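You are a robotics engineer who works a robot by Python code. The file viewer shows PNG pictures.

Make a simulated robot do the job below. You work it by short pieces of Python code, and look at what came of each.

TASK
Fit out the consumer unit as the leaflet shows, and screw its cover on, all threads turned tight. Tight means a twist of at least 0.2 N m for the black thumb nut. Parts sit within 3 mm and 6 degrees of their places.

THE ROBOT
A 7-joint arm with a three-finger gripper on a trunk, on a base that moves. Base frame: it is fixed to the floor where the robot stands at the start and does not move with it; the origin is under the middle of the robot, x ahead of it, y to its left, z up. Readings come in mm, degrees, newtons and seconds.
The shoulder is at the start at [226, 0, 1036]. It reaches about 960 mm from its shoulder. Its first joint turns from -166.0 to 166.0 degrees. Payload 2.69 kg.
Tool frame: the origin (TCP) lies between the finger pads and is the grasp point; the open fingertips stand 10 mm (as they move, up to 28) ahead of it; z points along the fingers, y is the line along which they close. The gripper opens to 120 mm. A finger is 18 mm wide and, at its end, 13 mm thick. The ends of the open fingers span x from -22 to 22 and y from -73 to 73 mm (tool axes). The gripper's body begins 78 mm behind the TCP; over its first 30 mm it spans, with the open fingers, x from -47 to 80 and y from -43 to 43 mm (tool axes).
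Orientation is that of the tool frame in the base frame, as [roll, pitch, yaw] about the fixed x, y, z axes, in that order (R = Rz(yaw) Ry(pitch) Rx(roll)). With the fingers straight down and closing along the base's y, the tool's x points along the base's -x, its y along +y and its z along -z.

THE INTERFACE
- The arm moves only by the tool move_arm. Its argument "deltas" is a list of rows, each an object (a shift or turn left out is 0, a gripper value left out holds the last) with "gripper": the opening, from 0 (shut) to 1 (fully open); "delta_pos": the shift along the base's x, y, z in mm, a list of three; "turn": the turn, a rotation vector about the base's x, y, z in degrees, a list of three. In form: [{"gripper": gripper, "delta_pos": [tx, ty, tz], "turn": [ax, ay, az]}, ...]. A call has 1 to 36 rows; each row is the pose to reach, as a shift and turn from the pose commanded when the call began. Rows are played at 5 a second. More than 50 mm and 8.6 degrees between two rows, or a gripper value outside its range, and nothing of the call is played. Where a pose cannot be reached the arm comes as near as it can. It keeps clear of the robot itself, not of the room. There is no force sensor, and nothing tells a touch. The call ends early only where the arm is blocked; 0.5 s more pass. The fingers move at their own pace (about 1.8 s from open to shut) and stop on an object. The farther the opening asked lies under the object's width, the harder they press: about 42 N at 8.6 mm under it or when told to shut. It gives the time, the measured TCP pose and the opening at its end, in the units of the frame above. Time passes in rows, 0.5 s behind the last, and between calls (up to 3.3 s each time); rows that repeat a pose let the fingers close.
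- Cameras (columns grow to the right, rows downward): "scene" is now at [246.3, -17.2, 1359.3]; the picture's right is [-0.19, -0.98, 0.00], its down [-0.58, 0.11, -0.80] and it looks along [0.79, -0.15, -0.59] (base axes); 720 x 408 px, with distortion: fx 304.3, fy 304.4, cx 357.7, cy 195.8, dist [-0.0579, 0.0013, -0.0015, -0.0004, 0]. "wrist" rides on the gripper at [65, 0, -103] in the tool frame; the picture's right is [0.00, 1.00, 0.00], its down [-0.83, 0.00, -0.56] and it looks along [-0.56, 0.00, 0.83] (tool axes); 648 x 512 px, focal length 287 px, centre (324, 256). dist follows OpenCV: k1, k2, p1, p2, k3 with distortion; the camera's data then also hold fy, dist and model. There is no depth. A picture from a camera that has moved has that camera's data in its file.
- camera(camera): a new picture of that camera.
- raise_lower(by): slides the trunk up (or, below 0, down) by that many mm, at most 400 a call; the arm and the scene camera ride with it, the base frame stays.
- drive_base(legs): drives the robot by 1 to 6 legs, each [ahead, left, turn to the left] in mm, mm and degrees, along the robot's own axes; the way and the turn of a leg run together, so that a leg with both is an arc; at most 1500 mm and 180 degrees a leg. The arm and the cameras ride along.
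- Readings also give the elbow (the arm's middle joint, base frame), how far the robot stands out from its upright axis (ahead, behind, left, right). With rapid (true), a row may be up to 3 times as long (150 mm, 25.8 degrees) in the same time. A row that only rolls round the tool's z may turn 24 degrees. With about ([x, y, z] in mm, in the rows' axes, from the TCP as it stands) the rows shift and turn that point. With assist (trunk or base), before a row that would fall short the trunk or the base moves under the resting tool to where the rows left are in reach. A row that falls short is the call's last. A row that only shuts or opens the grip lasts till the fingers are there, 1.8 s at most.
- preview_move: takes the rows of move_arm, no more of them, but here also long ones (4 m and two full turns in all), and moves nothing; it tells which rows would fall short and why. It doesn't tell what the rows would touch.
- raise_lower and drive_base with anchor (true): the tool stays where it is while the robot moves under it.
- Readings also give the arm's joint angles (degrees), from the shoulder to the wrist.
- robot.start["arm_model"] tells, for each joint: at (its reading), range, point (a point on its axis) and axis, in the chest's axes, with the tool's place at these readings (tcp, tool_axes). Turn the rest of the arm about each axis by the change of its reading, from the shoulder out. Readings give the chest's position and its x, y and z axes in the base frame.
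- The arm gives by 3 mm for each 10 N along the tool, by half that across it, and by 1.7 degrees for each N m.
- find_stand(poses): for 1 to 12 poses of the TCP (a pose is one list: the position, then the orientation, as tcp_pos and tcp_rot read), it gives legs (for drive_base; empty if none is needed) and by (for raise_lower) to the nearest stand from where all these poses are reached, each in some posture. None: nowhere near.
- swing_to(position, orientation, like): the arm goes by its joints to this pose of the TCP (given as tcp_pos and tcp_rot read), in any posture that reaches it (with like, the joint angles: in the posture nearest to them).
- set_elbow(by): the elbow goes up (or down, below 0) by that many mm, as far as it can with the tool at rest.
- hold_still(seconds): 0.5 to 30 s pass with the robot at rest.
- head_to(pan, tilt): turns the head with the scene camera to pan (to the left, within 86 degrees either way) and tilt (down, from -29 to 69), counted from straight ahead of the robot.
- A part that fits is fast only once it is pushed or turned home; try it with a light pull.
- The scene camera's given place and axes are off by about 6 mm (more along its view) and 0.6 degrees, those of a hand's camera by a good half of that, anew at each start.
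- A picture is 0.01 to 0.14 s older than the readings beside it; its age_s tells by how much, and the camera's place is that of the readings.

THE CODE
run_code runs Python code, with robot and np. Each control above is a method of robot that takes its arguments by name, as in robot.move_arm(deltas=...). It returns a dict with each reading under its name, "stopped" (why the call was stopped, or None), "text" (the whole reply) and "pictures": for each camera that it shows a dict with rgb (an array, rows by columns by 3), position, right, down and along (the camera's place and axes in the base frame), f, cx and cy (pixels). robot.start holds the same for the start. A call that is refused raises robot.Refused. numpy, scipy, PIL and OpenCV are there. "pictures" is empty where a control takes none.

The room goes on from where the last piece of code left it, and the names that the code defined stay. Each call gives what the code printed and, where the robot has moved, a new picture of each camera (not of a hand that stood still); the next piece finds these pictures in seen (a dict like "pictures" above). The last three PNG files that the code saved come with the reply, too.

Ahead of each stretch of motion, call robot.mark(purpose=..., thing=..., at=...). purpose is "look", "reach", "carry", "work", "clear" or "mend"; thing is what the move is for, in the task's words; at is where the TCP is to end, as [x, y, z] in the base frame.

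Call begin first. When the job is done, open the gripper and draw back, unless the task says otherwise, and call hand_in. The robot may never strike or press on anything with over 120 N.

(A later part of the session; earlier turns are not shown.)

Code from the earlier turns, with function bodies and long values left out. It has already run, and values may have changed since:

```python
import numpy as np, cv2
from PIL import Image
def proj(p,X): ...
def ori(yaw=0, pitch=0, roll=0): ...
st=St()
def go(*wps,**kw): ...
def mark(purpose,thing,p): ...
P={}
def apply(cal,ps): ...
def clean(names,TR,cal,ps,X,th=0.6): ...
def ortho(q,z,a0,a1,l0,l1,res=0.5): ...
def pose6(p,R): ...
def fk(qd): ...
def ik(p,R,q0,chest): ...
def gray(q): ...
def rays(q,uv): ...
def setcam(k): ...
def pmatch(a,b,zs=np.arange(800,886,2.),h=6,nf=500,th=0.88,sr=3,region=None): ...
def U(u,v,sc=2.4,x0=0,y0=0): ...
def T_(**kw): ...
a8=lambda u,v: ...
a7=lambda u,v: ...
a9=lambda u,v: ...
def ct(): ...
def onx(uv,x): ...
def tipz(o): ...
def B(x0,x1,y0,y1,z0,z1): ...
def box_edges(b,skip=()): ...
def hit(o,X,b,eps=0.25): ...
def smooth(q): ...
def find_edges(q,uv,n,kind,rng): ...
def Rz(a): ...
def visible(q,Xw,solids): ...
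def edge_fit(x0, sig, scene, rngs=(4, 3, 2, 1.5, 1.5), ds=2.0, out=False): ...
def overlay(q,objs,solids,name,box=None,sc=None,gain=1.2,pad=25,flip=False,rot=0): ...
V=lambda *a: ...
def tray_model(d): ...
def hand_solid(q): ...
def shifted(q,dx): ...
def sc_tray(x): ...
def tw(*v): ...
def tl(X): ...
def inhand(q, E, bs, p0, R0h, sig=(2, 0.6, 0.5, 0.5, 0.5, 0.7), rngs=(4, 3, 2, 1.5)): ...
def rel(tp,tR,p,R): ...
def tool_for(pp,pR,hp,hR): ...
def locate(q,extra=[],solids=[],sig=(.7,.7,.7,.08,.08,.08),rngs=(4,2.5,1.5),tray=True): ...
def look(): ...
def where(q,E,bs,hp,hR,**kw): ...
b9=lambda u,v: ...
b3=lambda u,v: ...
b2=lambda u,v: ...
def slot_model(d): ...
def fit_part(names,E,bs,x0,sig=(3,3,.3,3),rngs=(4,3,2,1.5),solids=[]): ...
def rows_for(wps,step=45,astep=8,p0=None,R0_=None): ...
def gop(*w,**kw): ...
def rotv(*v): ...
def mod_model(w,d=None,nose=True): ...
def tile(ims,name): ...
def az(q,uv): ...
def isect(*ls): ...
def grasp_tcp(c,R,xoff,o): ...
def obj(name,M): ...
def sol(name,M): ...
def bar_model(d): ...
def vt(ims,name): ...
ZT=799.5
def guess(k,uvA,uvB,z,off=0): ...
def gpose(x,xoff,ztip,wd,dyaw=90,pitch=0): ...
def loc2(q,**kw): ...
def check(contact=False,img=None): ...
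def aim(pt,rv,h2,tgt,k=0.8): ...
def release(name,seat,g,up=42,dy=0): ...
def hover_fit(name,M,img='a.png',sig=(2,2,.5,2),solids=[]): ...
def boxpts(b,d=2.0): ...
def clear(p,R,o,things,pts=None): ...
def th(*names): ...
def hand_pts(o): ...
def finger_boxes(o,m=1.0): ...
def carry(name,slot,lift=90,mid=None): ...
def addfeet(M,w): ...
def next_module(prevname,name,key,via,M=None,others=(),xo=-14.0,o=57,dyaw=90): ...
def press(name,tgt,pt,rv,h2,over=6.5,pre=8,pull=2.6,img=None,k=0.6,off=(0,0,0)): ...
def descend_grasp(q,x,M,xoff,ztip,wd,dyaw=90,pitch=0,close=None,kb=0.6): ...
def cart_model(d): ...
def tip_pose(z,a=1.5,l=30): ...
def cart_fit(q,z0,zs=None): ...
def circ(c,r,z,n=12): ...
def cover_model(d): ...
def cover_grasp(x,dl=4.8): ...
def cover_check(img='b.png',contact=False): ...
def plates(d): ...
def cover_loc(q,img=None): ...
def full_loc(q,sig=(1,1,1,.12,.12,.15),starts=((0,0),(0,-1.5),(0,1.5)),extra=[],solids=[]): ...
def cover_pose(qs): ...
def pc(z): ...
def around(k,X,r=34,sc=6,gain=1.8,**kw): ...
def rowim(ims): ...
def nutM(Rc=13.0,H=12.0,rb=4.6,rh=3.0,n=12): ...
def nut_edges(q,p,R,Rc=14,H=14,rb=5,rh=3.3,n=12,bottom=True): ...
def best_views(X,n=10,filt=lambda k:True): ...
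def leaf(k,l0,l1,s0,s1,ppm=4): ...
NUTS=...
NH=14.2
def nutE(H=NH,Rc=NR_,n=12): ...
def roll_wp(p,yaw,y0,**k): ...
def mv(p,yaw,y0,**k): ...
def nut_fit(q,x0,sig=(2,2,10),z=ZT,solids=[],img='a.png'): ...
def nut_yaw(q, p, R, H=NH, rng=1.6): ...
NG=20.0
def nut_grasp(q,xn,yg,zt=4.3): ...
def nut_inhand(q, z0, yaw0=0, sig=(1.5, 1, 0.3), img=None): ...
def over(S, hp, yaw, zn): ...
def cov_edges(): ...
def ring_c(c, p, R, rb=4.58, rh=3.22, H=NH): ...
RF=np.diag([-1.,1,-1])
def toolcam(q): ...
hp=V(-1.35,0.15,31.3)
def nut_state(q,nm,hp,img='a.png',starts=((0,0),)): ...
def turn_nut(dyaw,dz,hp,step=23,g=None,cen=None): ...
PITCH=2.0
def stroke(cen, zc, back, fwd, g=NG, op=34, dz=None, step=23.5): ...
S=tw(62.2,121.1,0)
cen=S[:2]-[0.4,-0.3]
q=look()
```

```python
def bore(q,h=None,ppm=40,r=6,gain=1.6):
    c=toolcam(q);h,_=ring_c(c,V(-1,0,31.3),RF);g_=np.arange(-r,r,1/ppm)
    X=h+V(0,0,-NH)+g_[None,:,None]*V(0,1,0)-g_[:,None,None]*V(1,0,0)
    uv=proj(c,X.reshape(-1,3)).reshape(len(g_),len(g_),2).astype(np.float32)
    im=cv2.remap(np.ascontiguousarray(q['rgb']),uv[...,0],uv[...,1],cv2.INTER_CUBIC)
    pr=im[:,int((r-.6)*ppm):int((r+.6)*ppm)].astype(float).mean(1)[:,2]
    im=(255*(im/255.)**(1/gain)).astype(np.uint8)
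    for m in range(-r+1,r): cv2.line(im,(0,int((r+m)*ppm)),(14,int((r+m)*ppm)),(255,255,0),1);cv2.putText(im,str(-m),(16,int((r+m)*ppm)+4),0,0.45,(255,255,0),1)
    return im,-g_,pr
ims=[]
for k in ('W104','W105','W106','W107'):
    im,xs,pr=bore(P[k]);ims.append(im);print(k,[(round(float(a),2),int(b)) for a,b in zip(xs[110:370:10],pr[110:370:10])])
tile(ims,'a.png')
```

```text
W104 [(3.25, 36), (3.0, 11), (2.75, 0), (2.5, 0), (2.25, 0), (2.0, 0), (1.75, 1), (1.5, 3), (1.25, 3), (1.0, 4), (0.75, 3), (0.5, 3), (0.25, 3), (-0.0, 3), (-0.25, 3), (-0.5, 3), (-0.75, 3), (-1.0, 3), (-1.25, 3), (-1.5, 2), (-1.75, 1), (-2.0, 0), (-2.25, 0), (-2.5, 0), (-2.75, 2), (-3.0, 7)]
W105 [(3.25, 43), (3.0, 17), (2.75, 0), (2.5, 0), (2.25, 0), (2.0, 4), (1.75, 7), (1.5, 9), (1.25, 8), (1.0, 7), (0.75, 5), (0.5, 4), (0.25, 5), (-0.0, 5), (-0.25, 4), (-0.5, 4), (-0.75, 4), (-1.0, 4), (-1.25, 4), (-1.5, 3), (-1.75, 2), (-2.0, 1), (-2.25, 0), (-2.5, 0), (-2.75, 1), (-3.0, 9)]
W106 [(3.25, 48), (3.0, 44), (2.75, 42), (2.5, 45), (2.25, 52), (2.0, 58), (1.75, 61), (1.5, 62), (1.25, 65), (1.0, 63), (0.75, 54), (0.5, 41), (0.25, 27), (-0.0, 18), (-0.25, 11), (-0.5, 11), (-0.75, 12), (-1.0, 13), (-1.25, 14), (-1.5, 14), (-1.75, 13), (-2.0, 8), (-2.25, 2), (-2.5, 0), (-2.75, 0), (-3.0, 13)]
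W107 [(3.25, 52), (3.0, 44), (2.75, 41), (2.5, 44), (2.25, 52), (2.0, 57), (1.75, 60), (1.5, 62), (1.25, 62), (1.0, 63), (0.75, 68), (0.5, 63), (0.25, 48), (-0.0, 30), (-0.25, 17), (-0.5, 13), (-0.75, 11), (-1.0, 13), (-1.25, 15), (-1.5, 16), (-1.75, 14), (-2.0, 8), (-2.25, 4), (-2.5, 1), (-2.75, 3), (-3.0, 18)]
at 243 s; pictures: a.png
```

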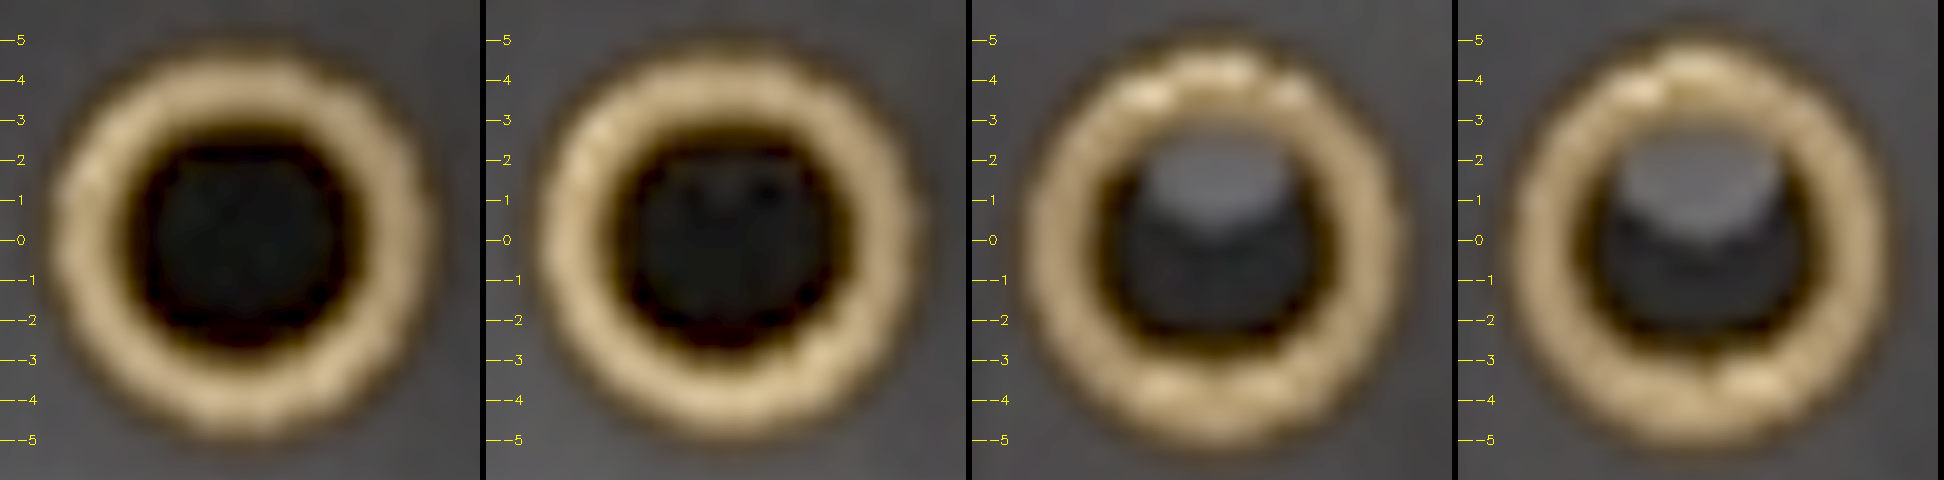

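```python
PITCH=1.0
def depth(q):
    im,xs,pr=bore(q);m=(xs<2.4)&(xs>-2.4);x_,p_=xs[m],pr[m];gd=np.r_[np.zeros(8),p_[:-16]-p_[16:],np.zeros(8)];j=gd.argmax()
    print('bore edge',round(x_[j],2),'contrast',int(gd[j]),'-> nut z',round(74.2+(x_[j]+2.1)/0.553-NH,2));return im
cen=cen+[0.5,0.3]
mark('work','black thumb nut',V(*cen,893.8))
r=stroke(cen,894.5,269.7,270)
q=look();h,ph=nut_state(q,'FL',V(0,0,31.3));Image.fromarray(depth(q)).save('b.png')
```

```text
t 249.6 T [866.1 386.2 894.3] ypr [11.7 -0.3 -0.1] err [-1.4 -2.4  0.5] open 25.3 J [-100.4, 94.0, 79.5, 108.6, 82.6, 98.9, 159.3] elb [ 509.5  409.1 1069.6] stop None
[10.0, -250.0]
W108 loc-cmd [-1.7, -2.18, 0.67] rot [-0.21, 0.34, -0.18] (97, 0.24) [0.07, 0.08, 0.26]

 ring in tool [-2.54, -0.07, 31.3] nut phase in hand -0.5 amp 0.22 r 12.94 | nut(tray) [62.92, 119.86, 62.9] | z by axis 63.94 side 1.32 | tool yaw lag -0.18 nut world phase 11.3
bore edge -0.18 contrast 25 -> nut z 63.48
at 250 s; pictures: scene, wrist, a.png, b.png
```

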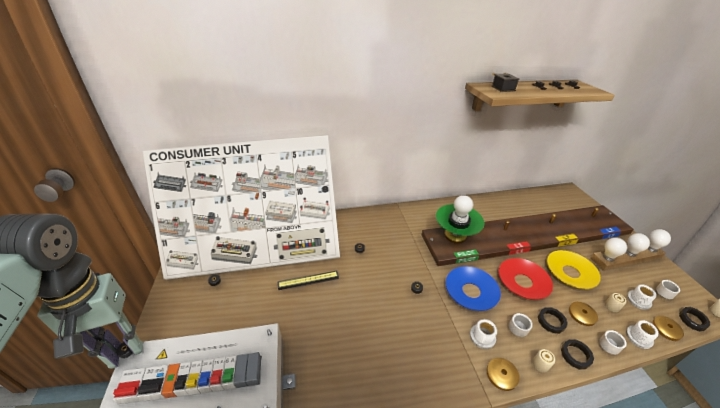

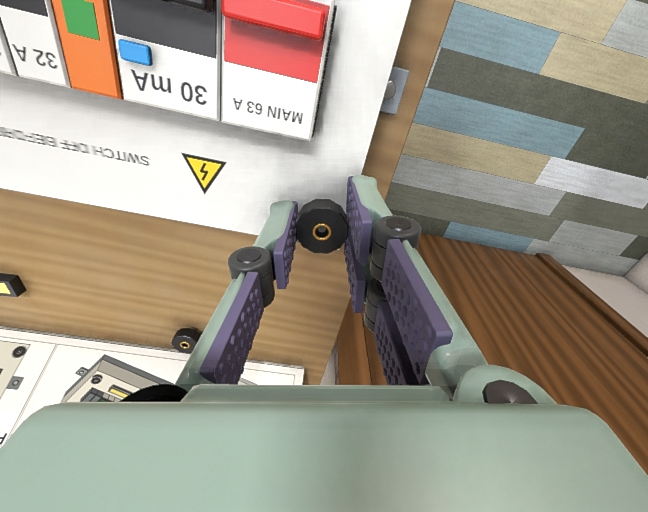

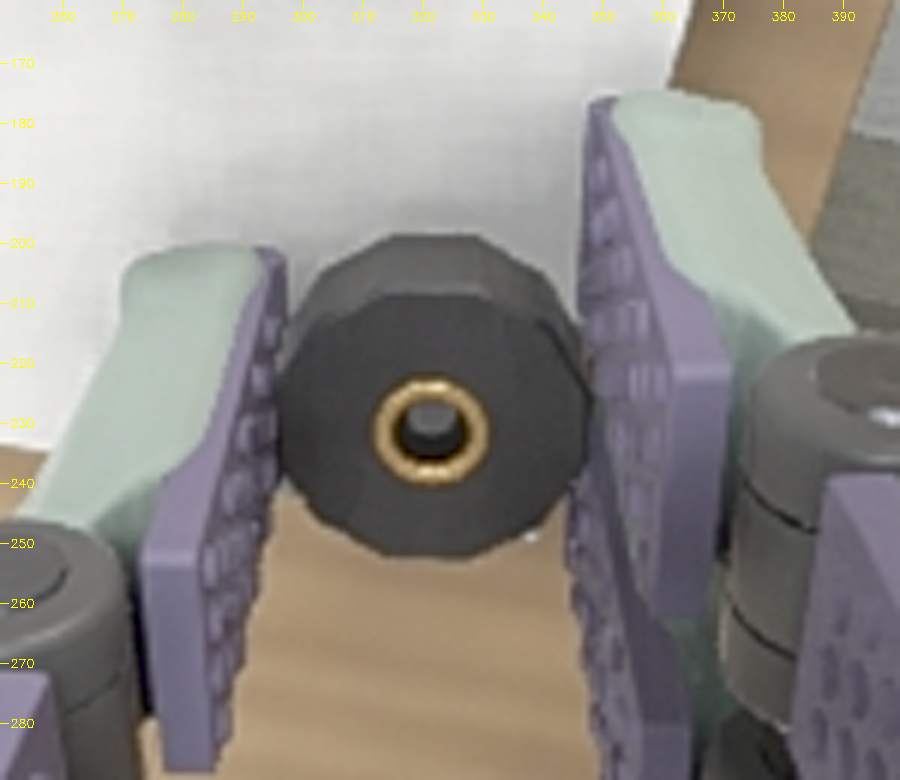

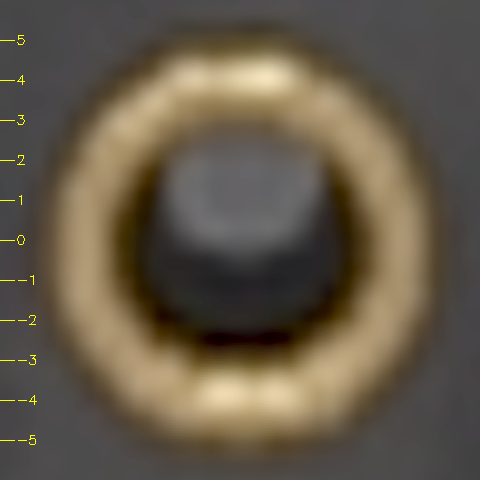

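```python
r=gop(dict(p=st.p+[-1.2,-0.8,0],R=ori(st.yaw-9),n=2));st.yaw-=9
q=look();h,ph=nut_state(q,'FL',V(-2,0,31.3),starts=((0,0),(0,1.5),(0,-1.5)));Image.fromarray(depth(q)).save('b.png')
```

```text
t 250.4 T [866.  386.4 894.3] ypr [ 2.9 -0.1 -0.1] err [-0.3 -1.4  0.5] open 25.3 J [-100.5, 93.7, 79.2, 108.7, 82.9, 99.1, 168.2] elb [ 511.6  409.3 1068.6] stop None
W109 loc-cmd [-0.44, 0.08, -0.98] rot [-0.12, 0.29, -0.12] (140, 0.21) [0.07, 0.07, 0.19]

 ring in tool [-2.58, -0.08, 31.3] nut phase in hand -1.5 amp 0.17 r 12.88 | nut(tray) [63.08, 120.96, 61.25] | z by axis 62.98 side 0.14 | tool yaw lag -0.12 nut world phase 1.4
bore edge -0.18 contrast 26 -> nut z 63.48
at 250 s; pictures: scene, wrist, a.png, b.png
```

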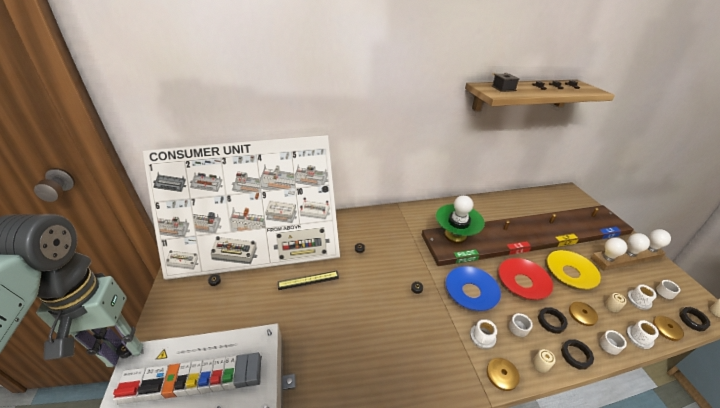

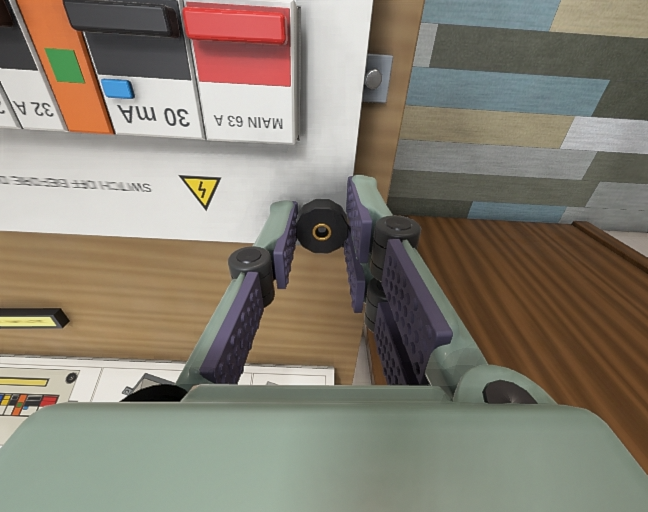

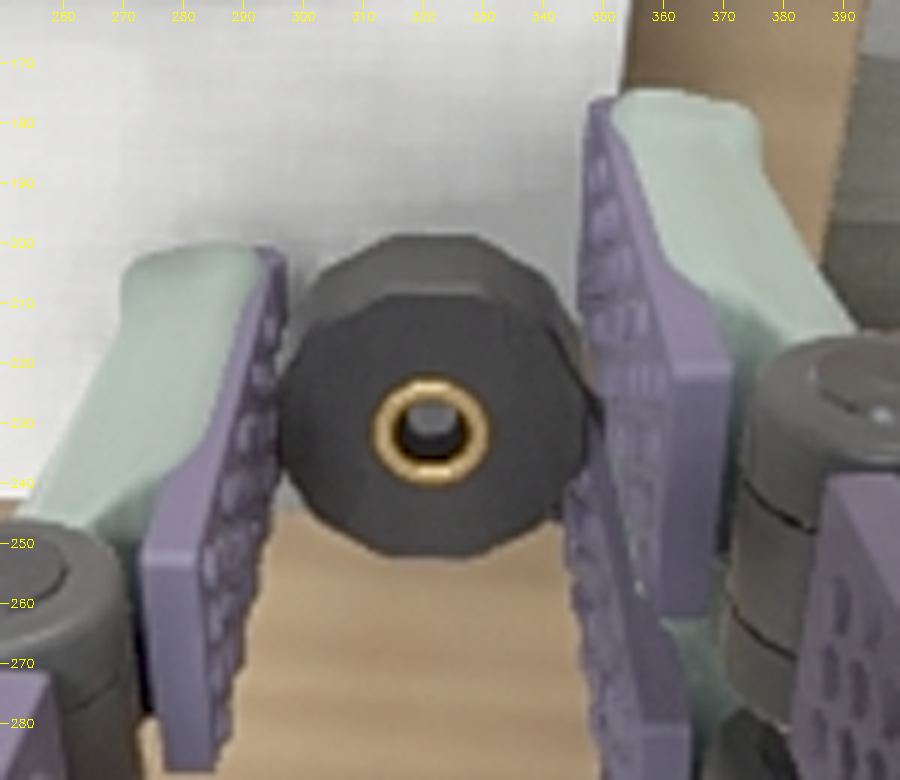

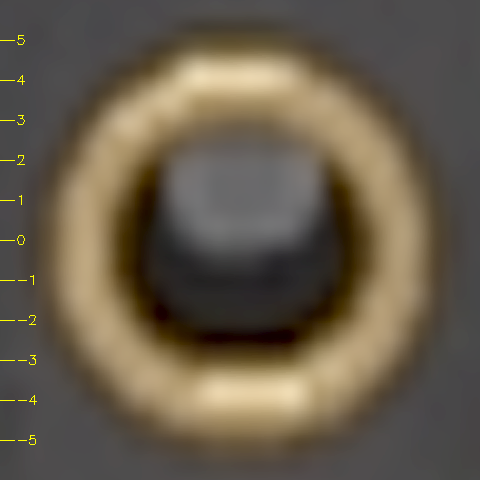

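```python
cen=S[:2]+[0.1,-0.9];tot=823
mark('work','black thumb nut',V(*cen,893.7))
r=stroke(cen,894.5,298.7,290);tot+=290
q=look();h,ph=nut_state(q,'FL',V(-1,0,31.3),starts=((0,0),(0,1.5),(0,-1.5)));Image.fromarray(depth(q)).save('b.png');print(tot)
```

```text
t 257.5 T [867.5 387.9 894. ] ypr [11.6  0.1  0. ] err [-0.   0.8  0.3] open 24.8 J [-100.5, 94.4, 79.2, 108.7, 82.5, 98.6, 159.2] elb [ 511.   409.1 1072.2] stop None
[10.0, -250.0]
W110 loc-cmd [-0.18, 0.59, -1.11] rot [0.11, 0.08, 0.06] (120, 0.18) [0.06, 0.08, 0.16]

 ring in tool [-0.37, 0.2, 31.3] nut phase in hand 0.2 amp 0.2 r 12.86 | nut(tray) [62.4, 121.13, 61.08] | z by axis 61.48 side 0.04 | tool yaw lag 0.06 nut world phase 11.9
bore edge -0.78 contrast 33 -> nut z 62.4
1113
at 258 s; pictures: scene, wrist, a.png, b.png
```

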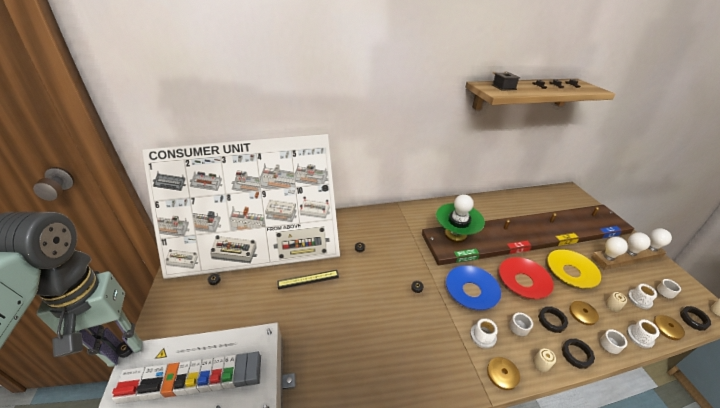

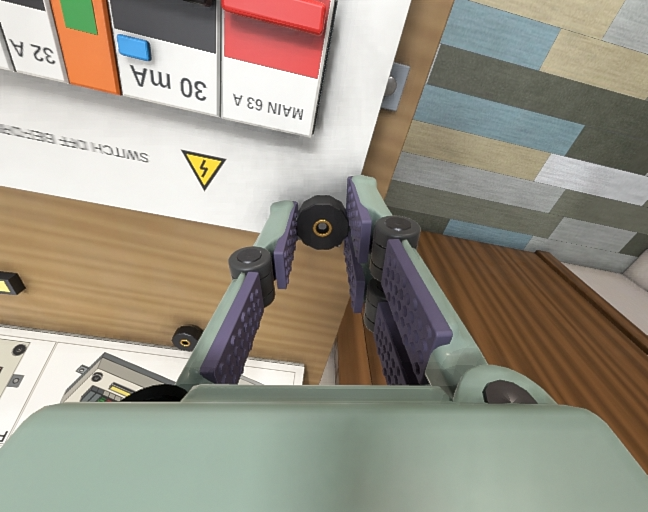

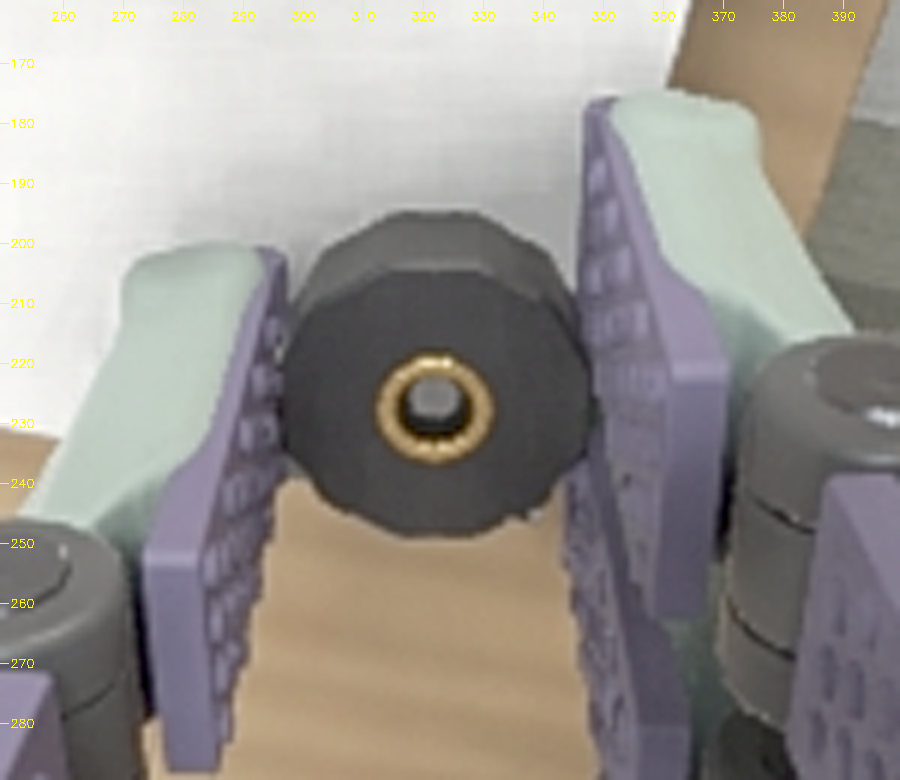

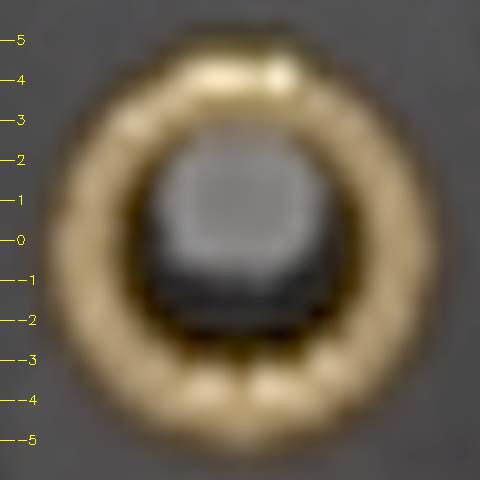

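```python
mark('work','black thumb nut',V(*cen,893.4))
r=stroke(cen,894.2,300.2,105);tot+=105
for i in range(3):
    q=look();h,ph=nut_state(q,'FL',V(-0.5,0,31.3),starts=((0,0),(0,1.5),(0,-1.5)));Image.fromarray(depth(q)).save('b.png');print('total',tot)
    if abs(ph)>2.5 or i==2 or st.r['opening']>25.6: break
    r=gop(dict(p=st.p+[0,0,-0.25],R=ori(st.yaw-97),via=[0,0,-97],astep=20));st.yaw-=97;tot+=97
```

```text
t 263.2 T [867.  388.2 893.8] ypr [-153.1    0.1    0.1] err [-0.5  1.1 -0.1] open 24.8 J [-101.3, 99.8, 83.5, 108.6, 78.6, 93.1, -34.8] elb [ 508.9  405.9 1104.3] stop None
[200.0, -140.0]
W111 loc-cmd [-0.98, 0.96, -0.87] rot [-0.04, 0.14, 0.0] (96, 0.09) [0.18, 0.11, 0.26]

 ring in tool [-0.3, 0.15, 31.3] nut phase in hand 0.1 amp 0.19 r 12.65 | nut(tray) [61.04, 120.88, 61.54] | z by axis 63.58 side 0.3 | tool yaw lag 0.0 nut world phase 27.0
bore edge -0.75 contrast 110 -> nut z 62.44
total 1218
t 264.6 T [869.1 389.1 893.1] ypr [109.8   0.2   0. ] err [ 1.6  2.  -0.6] open 24.8 J [-100.4, 94.8, 79.6, 108.6, 82.4, 98.4, 61.1] elb [ 510.5  406.2 1074.1] stop None
W112 loc-cmd [-0.28, 1.13, -0.87] rot [0.25, 0.14, 0.15] (137, 0.11) [0.1, 0.11, 0.19]

 ring in tool [-0.12, 0.36, 31.3] nut phase in hand -0.0 amp 0.17 r 12.75 | nut(tray) [61.56, 121.45, 61.29] | z by axis 62.17 side 0.47 | tool yaw lag 0.15 nut world phase 20.0
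bore edge -1.0 contrast 46 -> nut z 61.99
total 1315
t 266.1 T [867.8 388.2 892.7] ypr [13.1  0.1  0.2] err [ 0.3  1.1 -0.7] open 24.8 J [-100.2, 92.9, 78.7, 108.8, 83.7, 99.6, 157.7] elb [ 509.5  406.3 1065.4] stop None
W113 loc-cmd [0.09, 0.63, -1.49] rot [0.27, 0.11, 0.29] (111, 0.21) [0.06, 0.08, 0.17]

 ring in tool [-0.11, 0.19, 31.3] nut phase in hand 2.0 amp 0.22 r 12.78 | nut(tray) [62.39, 121.19, 60.42] | z by axis 60.84 side 0.03 | tool yaw lag 0.29 nut world phase 15.2
bore edge -1.28 contrast 40 -> nut z 61.49
total 1412
at 266 s; pictures: scene, wrist, a.png, b.png
```

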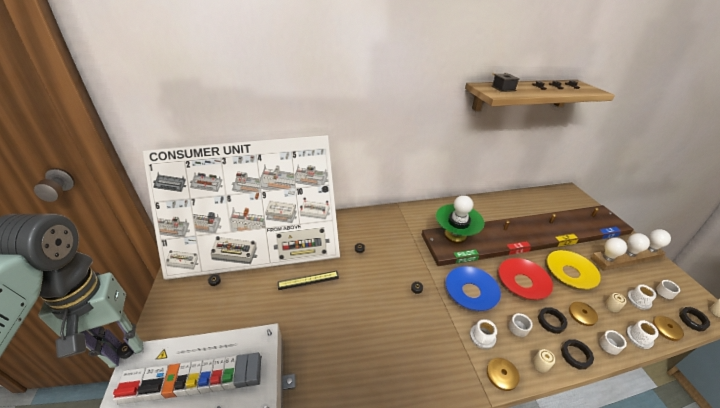

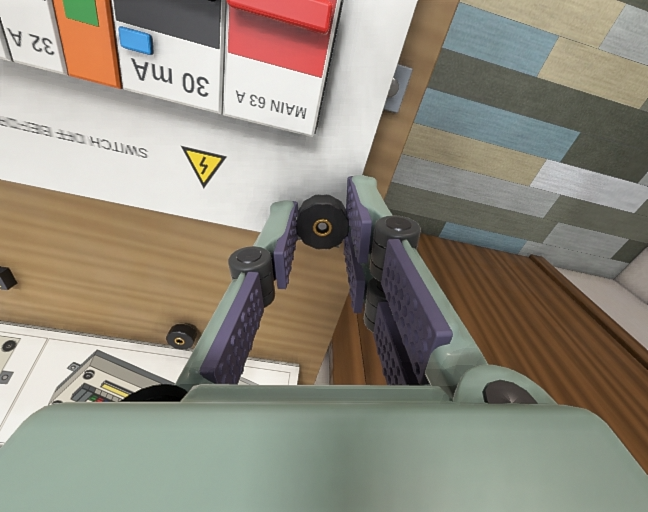

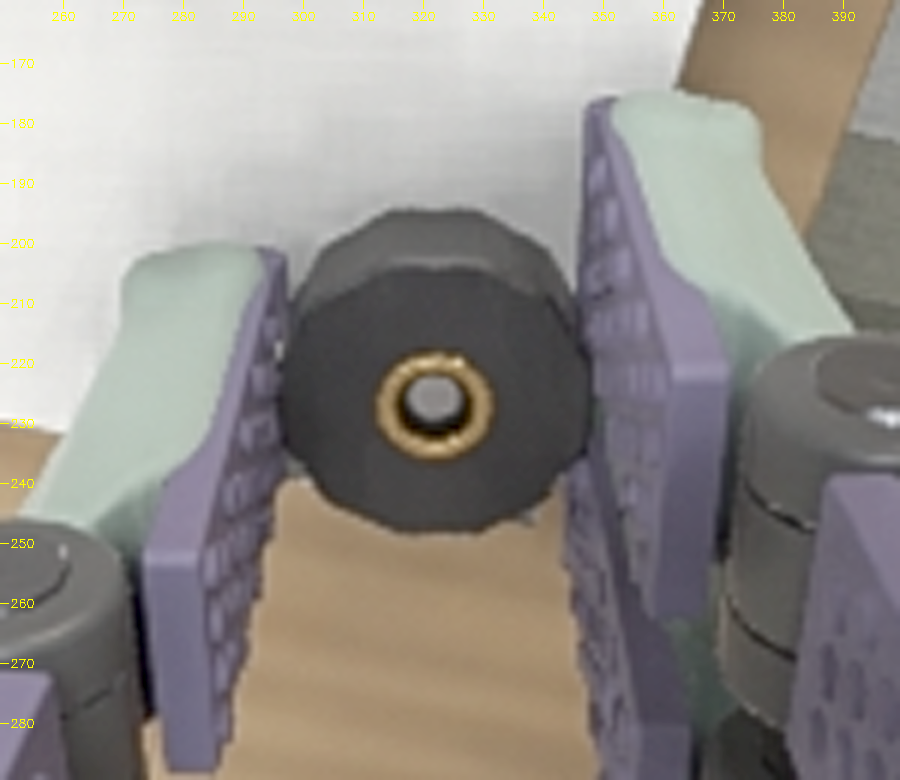

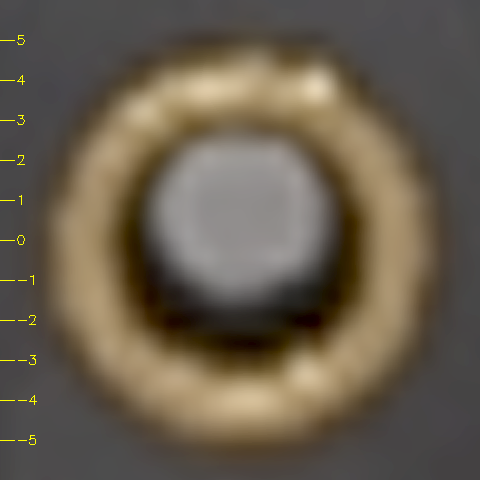

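```python
r=gop(dict(R=ori(st.yaw-11),via=[0,0,-11],astep=6));st.yaw-=11;tot+=11
q=look();h,ph=nut_state(q,'FL',V(-0.5,0,31.3),starts=((0,0),(0,1.5),(0,-1.5)));Image.fromarray(depth(q)).save('b.png');print('total',tot)
```

```text
t 266.8 T [867.7 388.2 892.7] ypr [2.3 0.1 0.2] err [ 0.2  1.1 -0.7] open 24.8 J [-100.2, 92.6, 78.5, 108.9, 84.0, 99.9, 168.5] elb [ 509.2  408.3 1061.6] stop None
W114 loc-cmd [0.06, 0.51, -1.14] rot [0.19, 0.15, 0.43] (142, 0.25) [0.06, 0.08, 0.18]

 ring in tool [-0.15, 0.18, 31.3] nut phase in hand 1.2 amp 0.23 r 12.81 | nut(tray) [62.42, 120.99, 60.76] | z by axis 61.24 side 0.16 | tool yaw lag 0.43 nut world phase 3.6
bore edge -1.43 contrast 51 -> nut z 61.22
total 1423
at 267 s; pictures: scene, wrist, a.png, b.png
```

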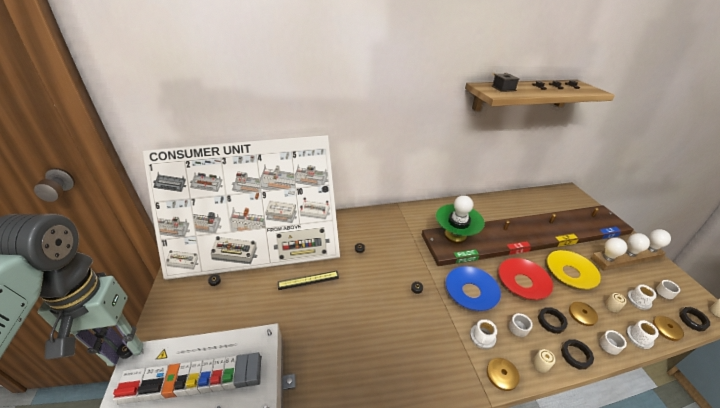

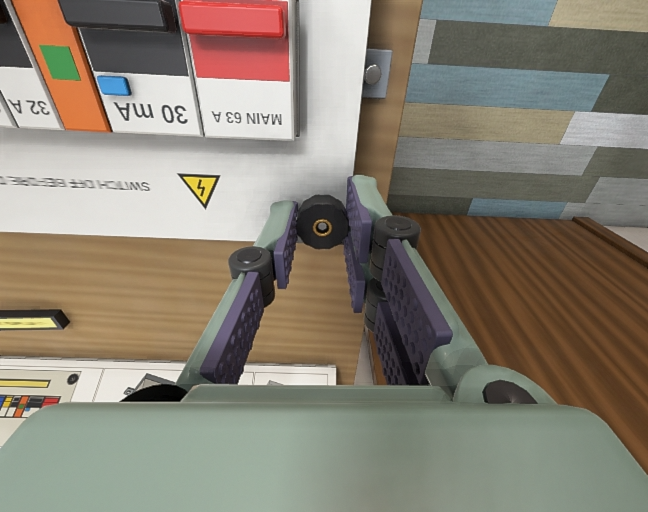

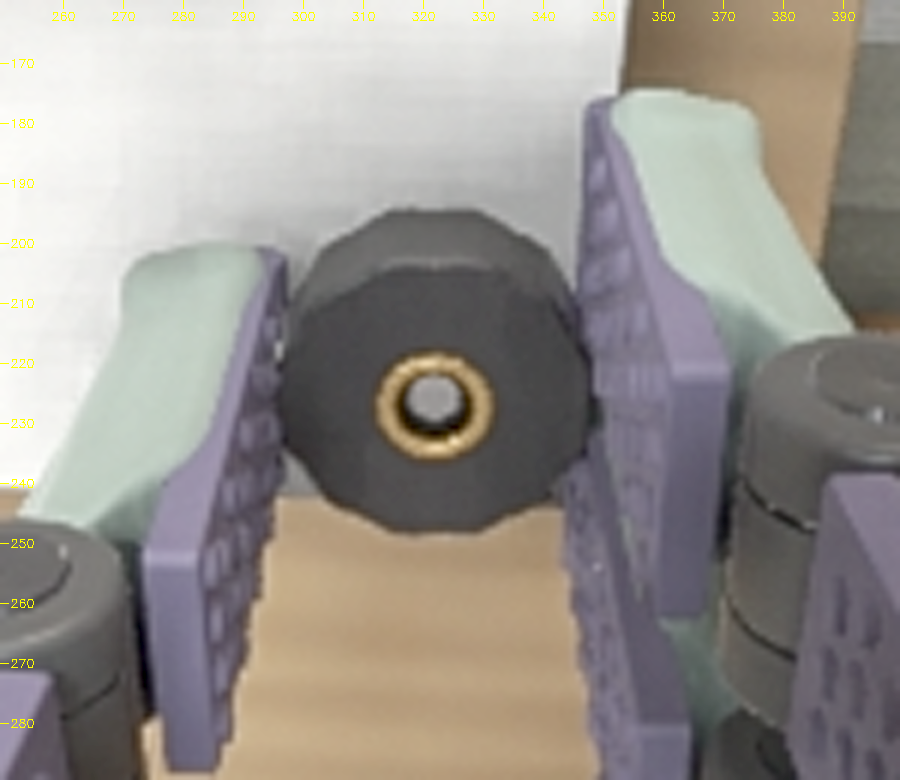

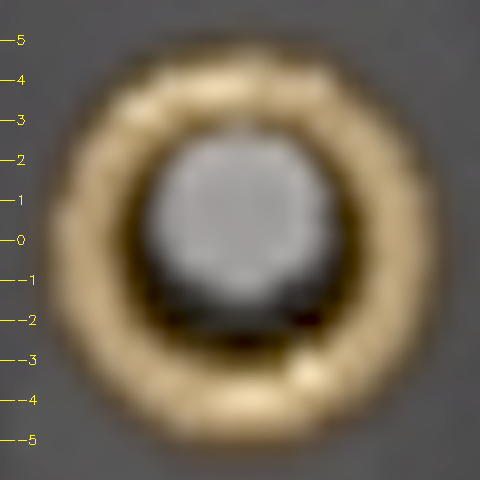

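```python
cen=S[:2]+[0.3,-0.9]
mark('work','black thumb nut',V(*cen,894.0))
r=stroke(cen,894.2,91.0,25,dz=0);tot+=25
for i in range(4):
    q=look();h,ph=nut_state(q,'FL',V(-0.5,0,31.3),starts=((0,0),(0,1.5),(0,-1.5)));Image.fromarray(depth(q)).save('b.png');print('total',tot)
    if abs(ph)>3.5 or i==3 or st.r['opening']>25.6: break
    r=gop(dict(R=ori(st.yaw-21),via=[0,0,-21],astep=11));st.yaw-=21;tot+=21
```

```text
t 269.9 T [867.7 388.6 893.2] ypr [68.3  0.2  0. ] err [ 0.   1.5 -1. ] open 24.8 J [-100.8, 95.7, 80.6, 108.8, 81.8, 96.9, 102.9] elb [ 510.2  407.9 1079.7] stop None
[70.0, -220.0]
W115 loc-cmd [-0.31, 1.06, -1.39] rot [0.12, 0.06, 0.51] (105, 0.16) [0.09, 0.11, 0.23]

 ring in tool [0.17, 0.3, 31.3] nut phase in hand -0.2 amp 0.2 r 12.86 | nut(tray) [61.81, 121.28, 61.31] | z by axis 61.31 side 0.4 | tool yaw lag 0.51 nut world phase 8.2
bore edge -1.33 contrast 26 -> nut z 61.4
total 1448
t 270.7 T [867.7 388.4 893.2] ypr [47.5  0.3 -0. ] err [ 0.1  1.3 -1. ] open 24.8 J [-100.7, 94.7, 79.9, 108.9, 82.5, 97.7, 123.5] elb [ 510.4  408.6 1073.4] stop None
W116 loc-cmd [-0.29, 0.72, -1.97] rot [0.27, -0.13, 0.64] (84, 0.19) [0.06, 0.11, 0.15]

 ring in tool [0.17, 0.28, 31.3] nut phase in hand 0.3 amp 0.15 r 12.81 | nut(tray) [61.97, 121.13, 60.73] | z by axis 60.34 side 0.17 | tool yaw lag 0.64 nut world phase 17.8
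bore edge -1.38 contrast 29 -> nut z 61.31
total 1469
t 271.4 T [867.3 388.  893.1] ypr [26.2 -0.   0.2] err [-0.3  0.9 -1.1] open 24.8 J [-100.5, 94.0, 79.4, 108.9, 83.0, 98.7, 144.5] elb [ 508.1  408.2 1068.8] stop None
W117 loc-cmd [-0.54, 0.65, -2.4] rot [0.19, 0.1, 0.51] (78, 0.13) [0.07, 0.12, 0.2]

 ring in tool [-0.36, 0.28, 31.3] nut phase in hand 4.1 amp 0.25 r 12.94 | nut(tray) [62.1, 121.36, 60.3] | z by axis 60.35 side 0.23 | tool yaw lag 0.51 nut world phase 0.5
bore edge -1.33 contrast 33 -> nut z 61.4
total 1490
at 271 s; pictures: scene, wrist, a.png, b.png
```

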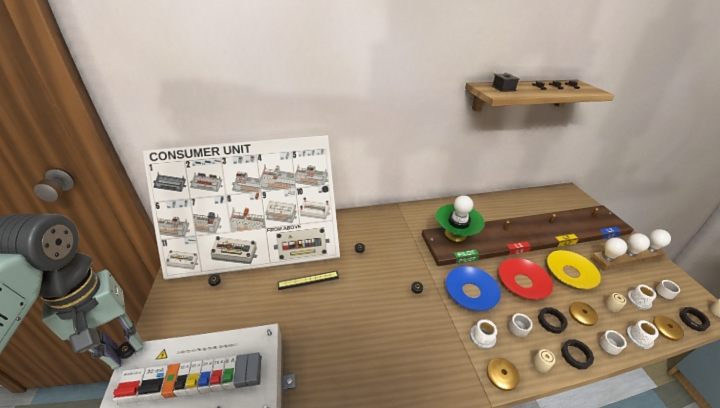

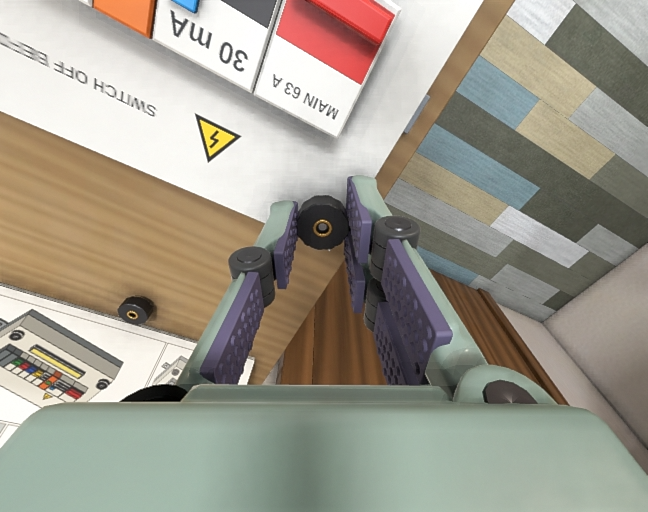

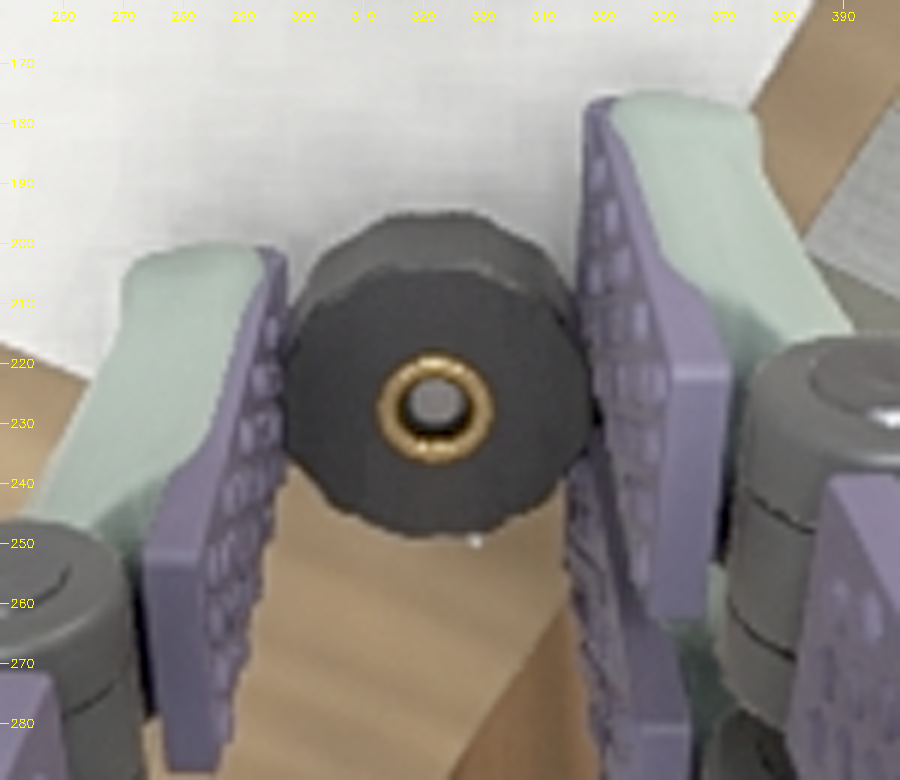

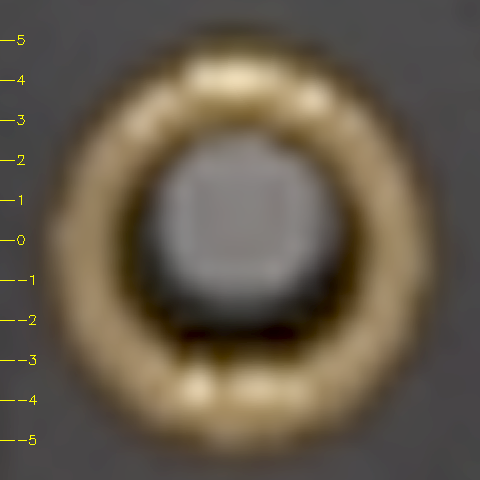

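```python
r=gop(dict(R=ori(st.yaw-21),via=[0,0,-21],astep=7));st.yaw-=21;tot+=21
q=look();h,ph=nut_state(q,'FL',V(-0.5,0,31.3),starts=((0,0),(0,1.5),(0,-1.5)));Image.fromarray(depth(q)).save('b.png');print('total',tot,st.yaw)
```

```text
t 272.8 T [866.6 388.1 893.2] ypr [ 5.1 -0.   0.2] err [-1.1  1.  -1. ] open 24.8 J [-100.3, 93.2, 78.9, 108.9, 83.5, 99.5, 165.7] elb [ 511.6  409.  1064.1] stop None
W118 loc-cmd [-0.66, 0.48, -1.59] rot [0.12, 0.23, 0.18] (138, 0.24) [0.06, 0.08, 0.18]

 ring in tool [-0.38, 0.24, 31.3] nut phase in hand 1.9 amp 0.22 r 12.78 | nut(tray) [62.07, 121.01, 61.11] | z by axis 60.96 side 0.11 | tool yaw lag 0.18 nut world phase 7.0
bore edge -1.33 contrast 41 -> nut z 61.4
total 1511 4.899999999999977
at 273 s; pictures: scene, wrist, a.png, b.png
```

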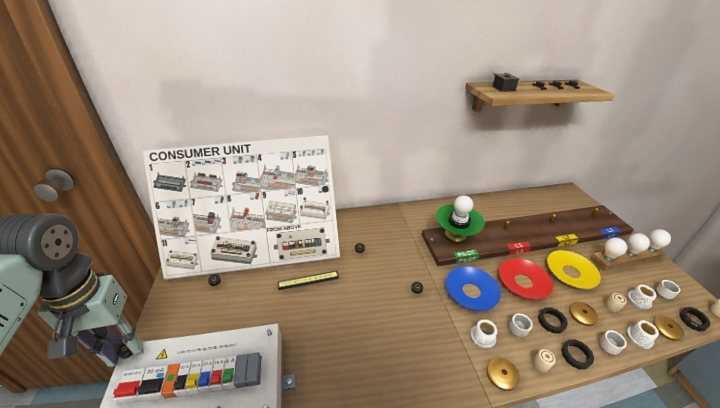

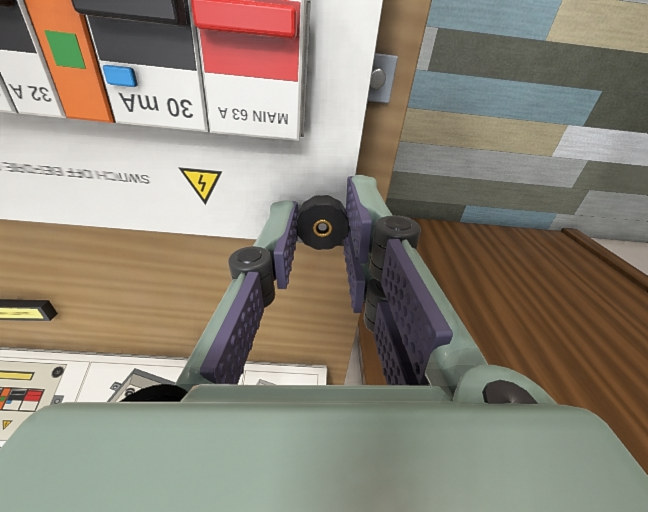

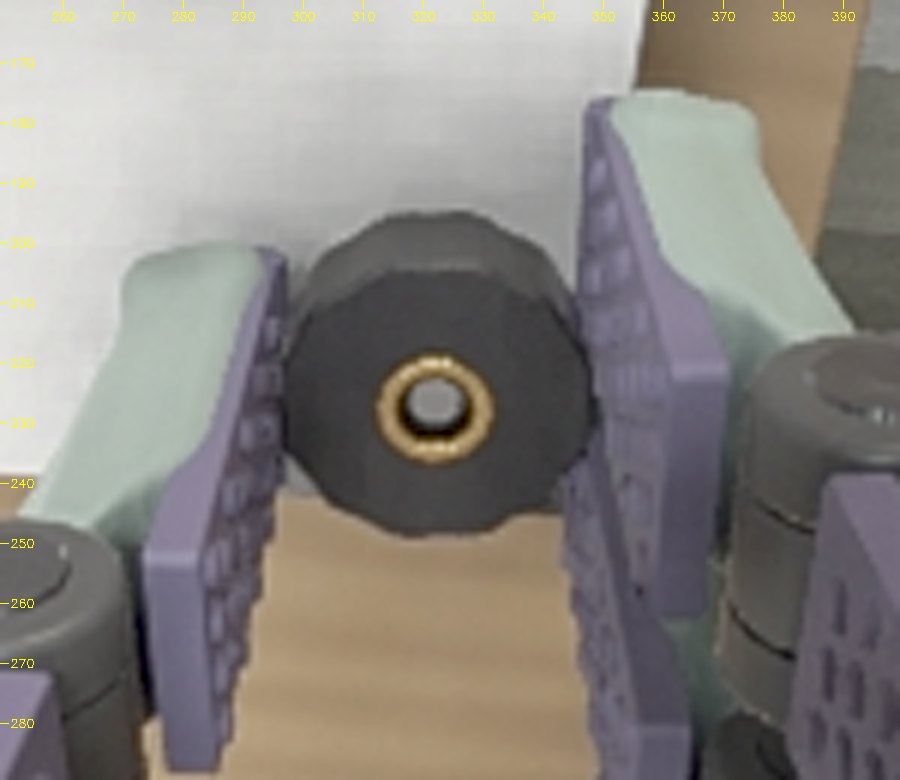

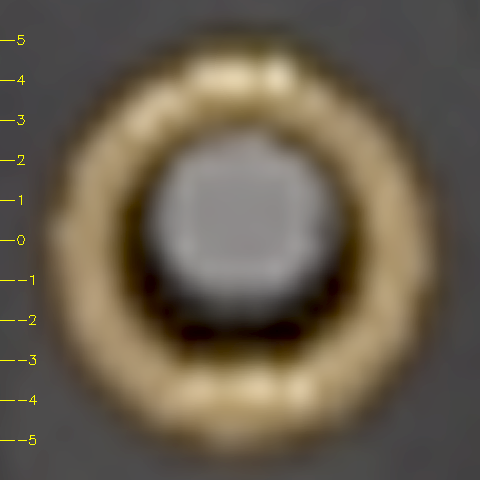

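```python
mark('work','black thumb nut',V(*cen,894.0))
r=stroke(cen,894.2,121.0,40,dz=0);tot+=40
for i in range(3):
    q=look();h,ph=nut_state(q,'FL',V(-0.5,0,31.3),starts=((0,0),(0,1.5),(0,-1.5)));Image.fromarray(depth(q)).save('b.png');print('total',tot,st.yaw)
    if abs(ph)>5 or i==2 or st.r['opening']>25.6: break
    r=gop(dict(R=ori(st.yaw-40),via=[0,0,-40],astep=14));st.yaw-=40;tot+=40
```

```text
t 276.4 T [867.5 387.7 894.7] ypr [86.7  0.1 -0.1] err [-0.2  0.6  0.5] open 25.0 J [-100.9, 96.7, 81.1, 108.8, 81.0, 96.1, 84.5] elb [ 508.5  405.2 1086.6] stop None
[80.0, -200.0]
W119 loc-cmd [-0.35, 0.53, -0.07] rot [0.14, 0.1, 0.97] (111, 0.2) [0.1, 0.12, 0.21]

 ring in tool [0.37, 0.49, 31.3] nut phase in hand -10.1 amp 0.21 r 12.65 | nut(tray) [61.59, 120.46, 62.63] | z by axis 61.31 side 0.55 | tool yaw lag 0.97 nut world phase 16.8
bore edge -1.38 contrast 29 -> nut z 61.31
total 1551 85.89999999999998
at 276 s; pictures: scene, wrist, a.png, b.png
```

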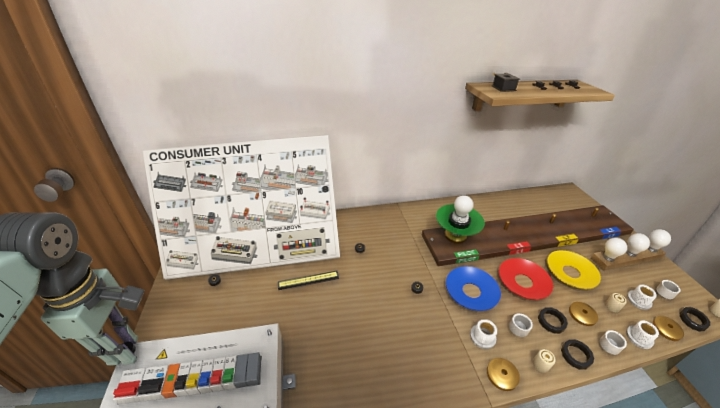

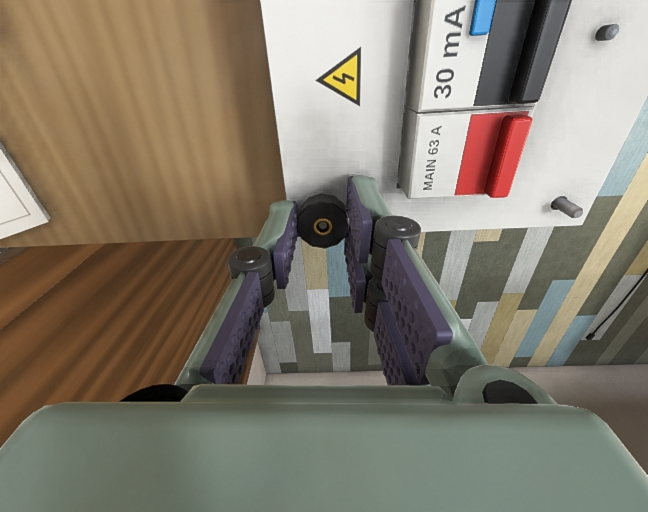

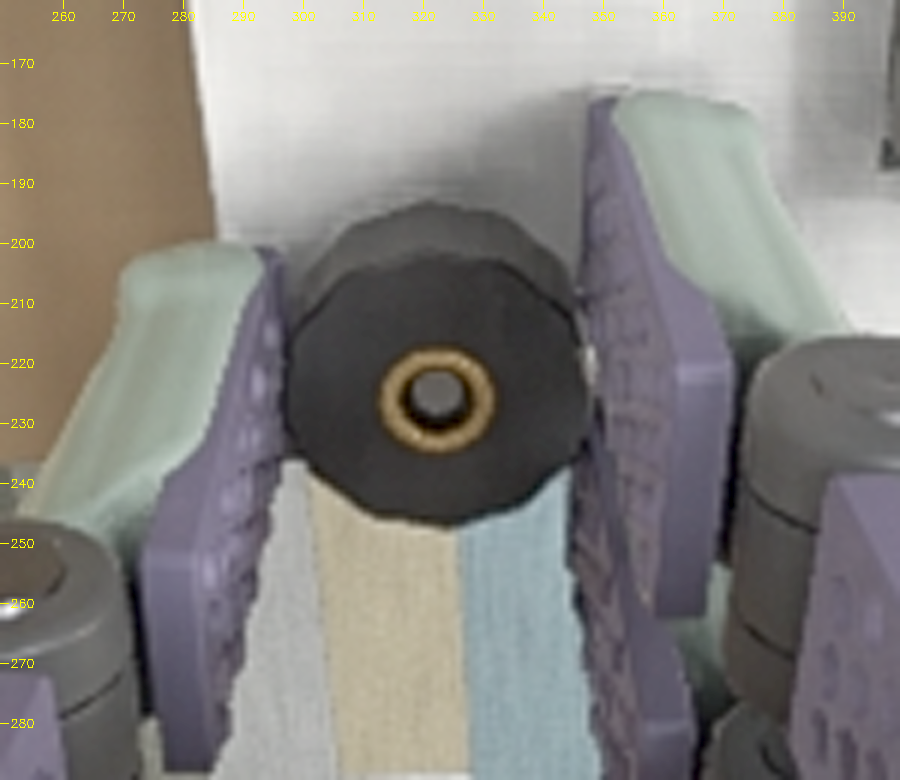

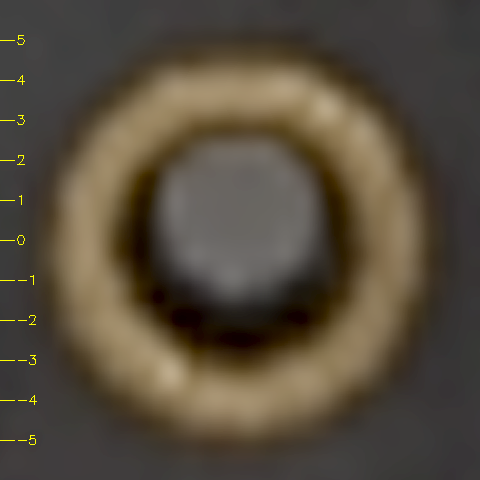

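```python
def to_nut(i,yg,via=None,op=40,hz=42):
    x=NUTS[i];g=V(x[0],x[1],ZT+4.3+tipz(25.6));y0=st.yaw
    mark('clear','black thumb nut',st.p+[0,0,30])
    w=[dict(g=34),dict(p=st.p+[0,0,30],step=15)]
    v=V(*via) if via is not None else V(*(st.p[:2]+g[:2])/2,925)
    ym=y0+(yg-y0)*0.6
    w2=[mv(v,ym,y0,g=op),mv(g+[0,0,hz],yg,ym)]
    rows,_=rows_for(w+w2);t=robot.preview_move(deltas=rows)['text'];assert 'every row is in reach' in t,t
    mark('reach','black thumb nut',g)
    r=go(*(w+w2));st.yaw=yg;st.held=None
    q=look();xn,inf=nut_fit(q,NUTS[i]);o=nut_yaw(q,xn[:3],np.eye(3));xn[3]=NUTS[i][3]+(o[0]-NUTS[i][3]+15)%30-15
    c,v_=ring_c(q,xn[:3],np.eye(3));print('ring',c.round(2),'yaw',round(xn[3],1),'bias',(q['pose'][0]-st.p).round(2));xn[:2]=c[:2]
    return q,xn
q,xn=to_nut(1,15.2,via=(985,326,922),op=38)
```

```text
t 279.7 T [1055.5  287.8  874.6] ypr [15.4 -0.1  0. ] err [ 0.9 -1.5  1.5] open 37.8 J [-68.5, 94.4, 84.3, 87.2, 85.7, 96.0, 145.7] elb [ 707.   370.3 1068.1] stop None
W120 nut [1054.82, 288.83, 13.9] (58, 0.21)
ring [1054.8  288.9  799.5] yaw 15.4 bias [ 0.9 -1.1  1.6]
at 280 s; pictures: scene, wrist, a.png
```

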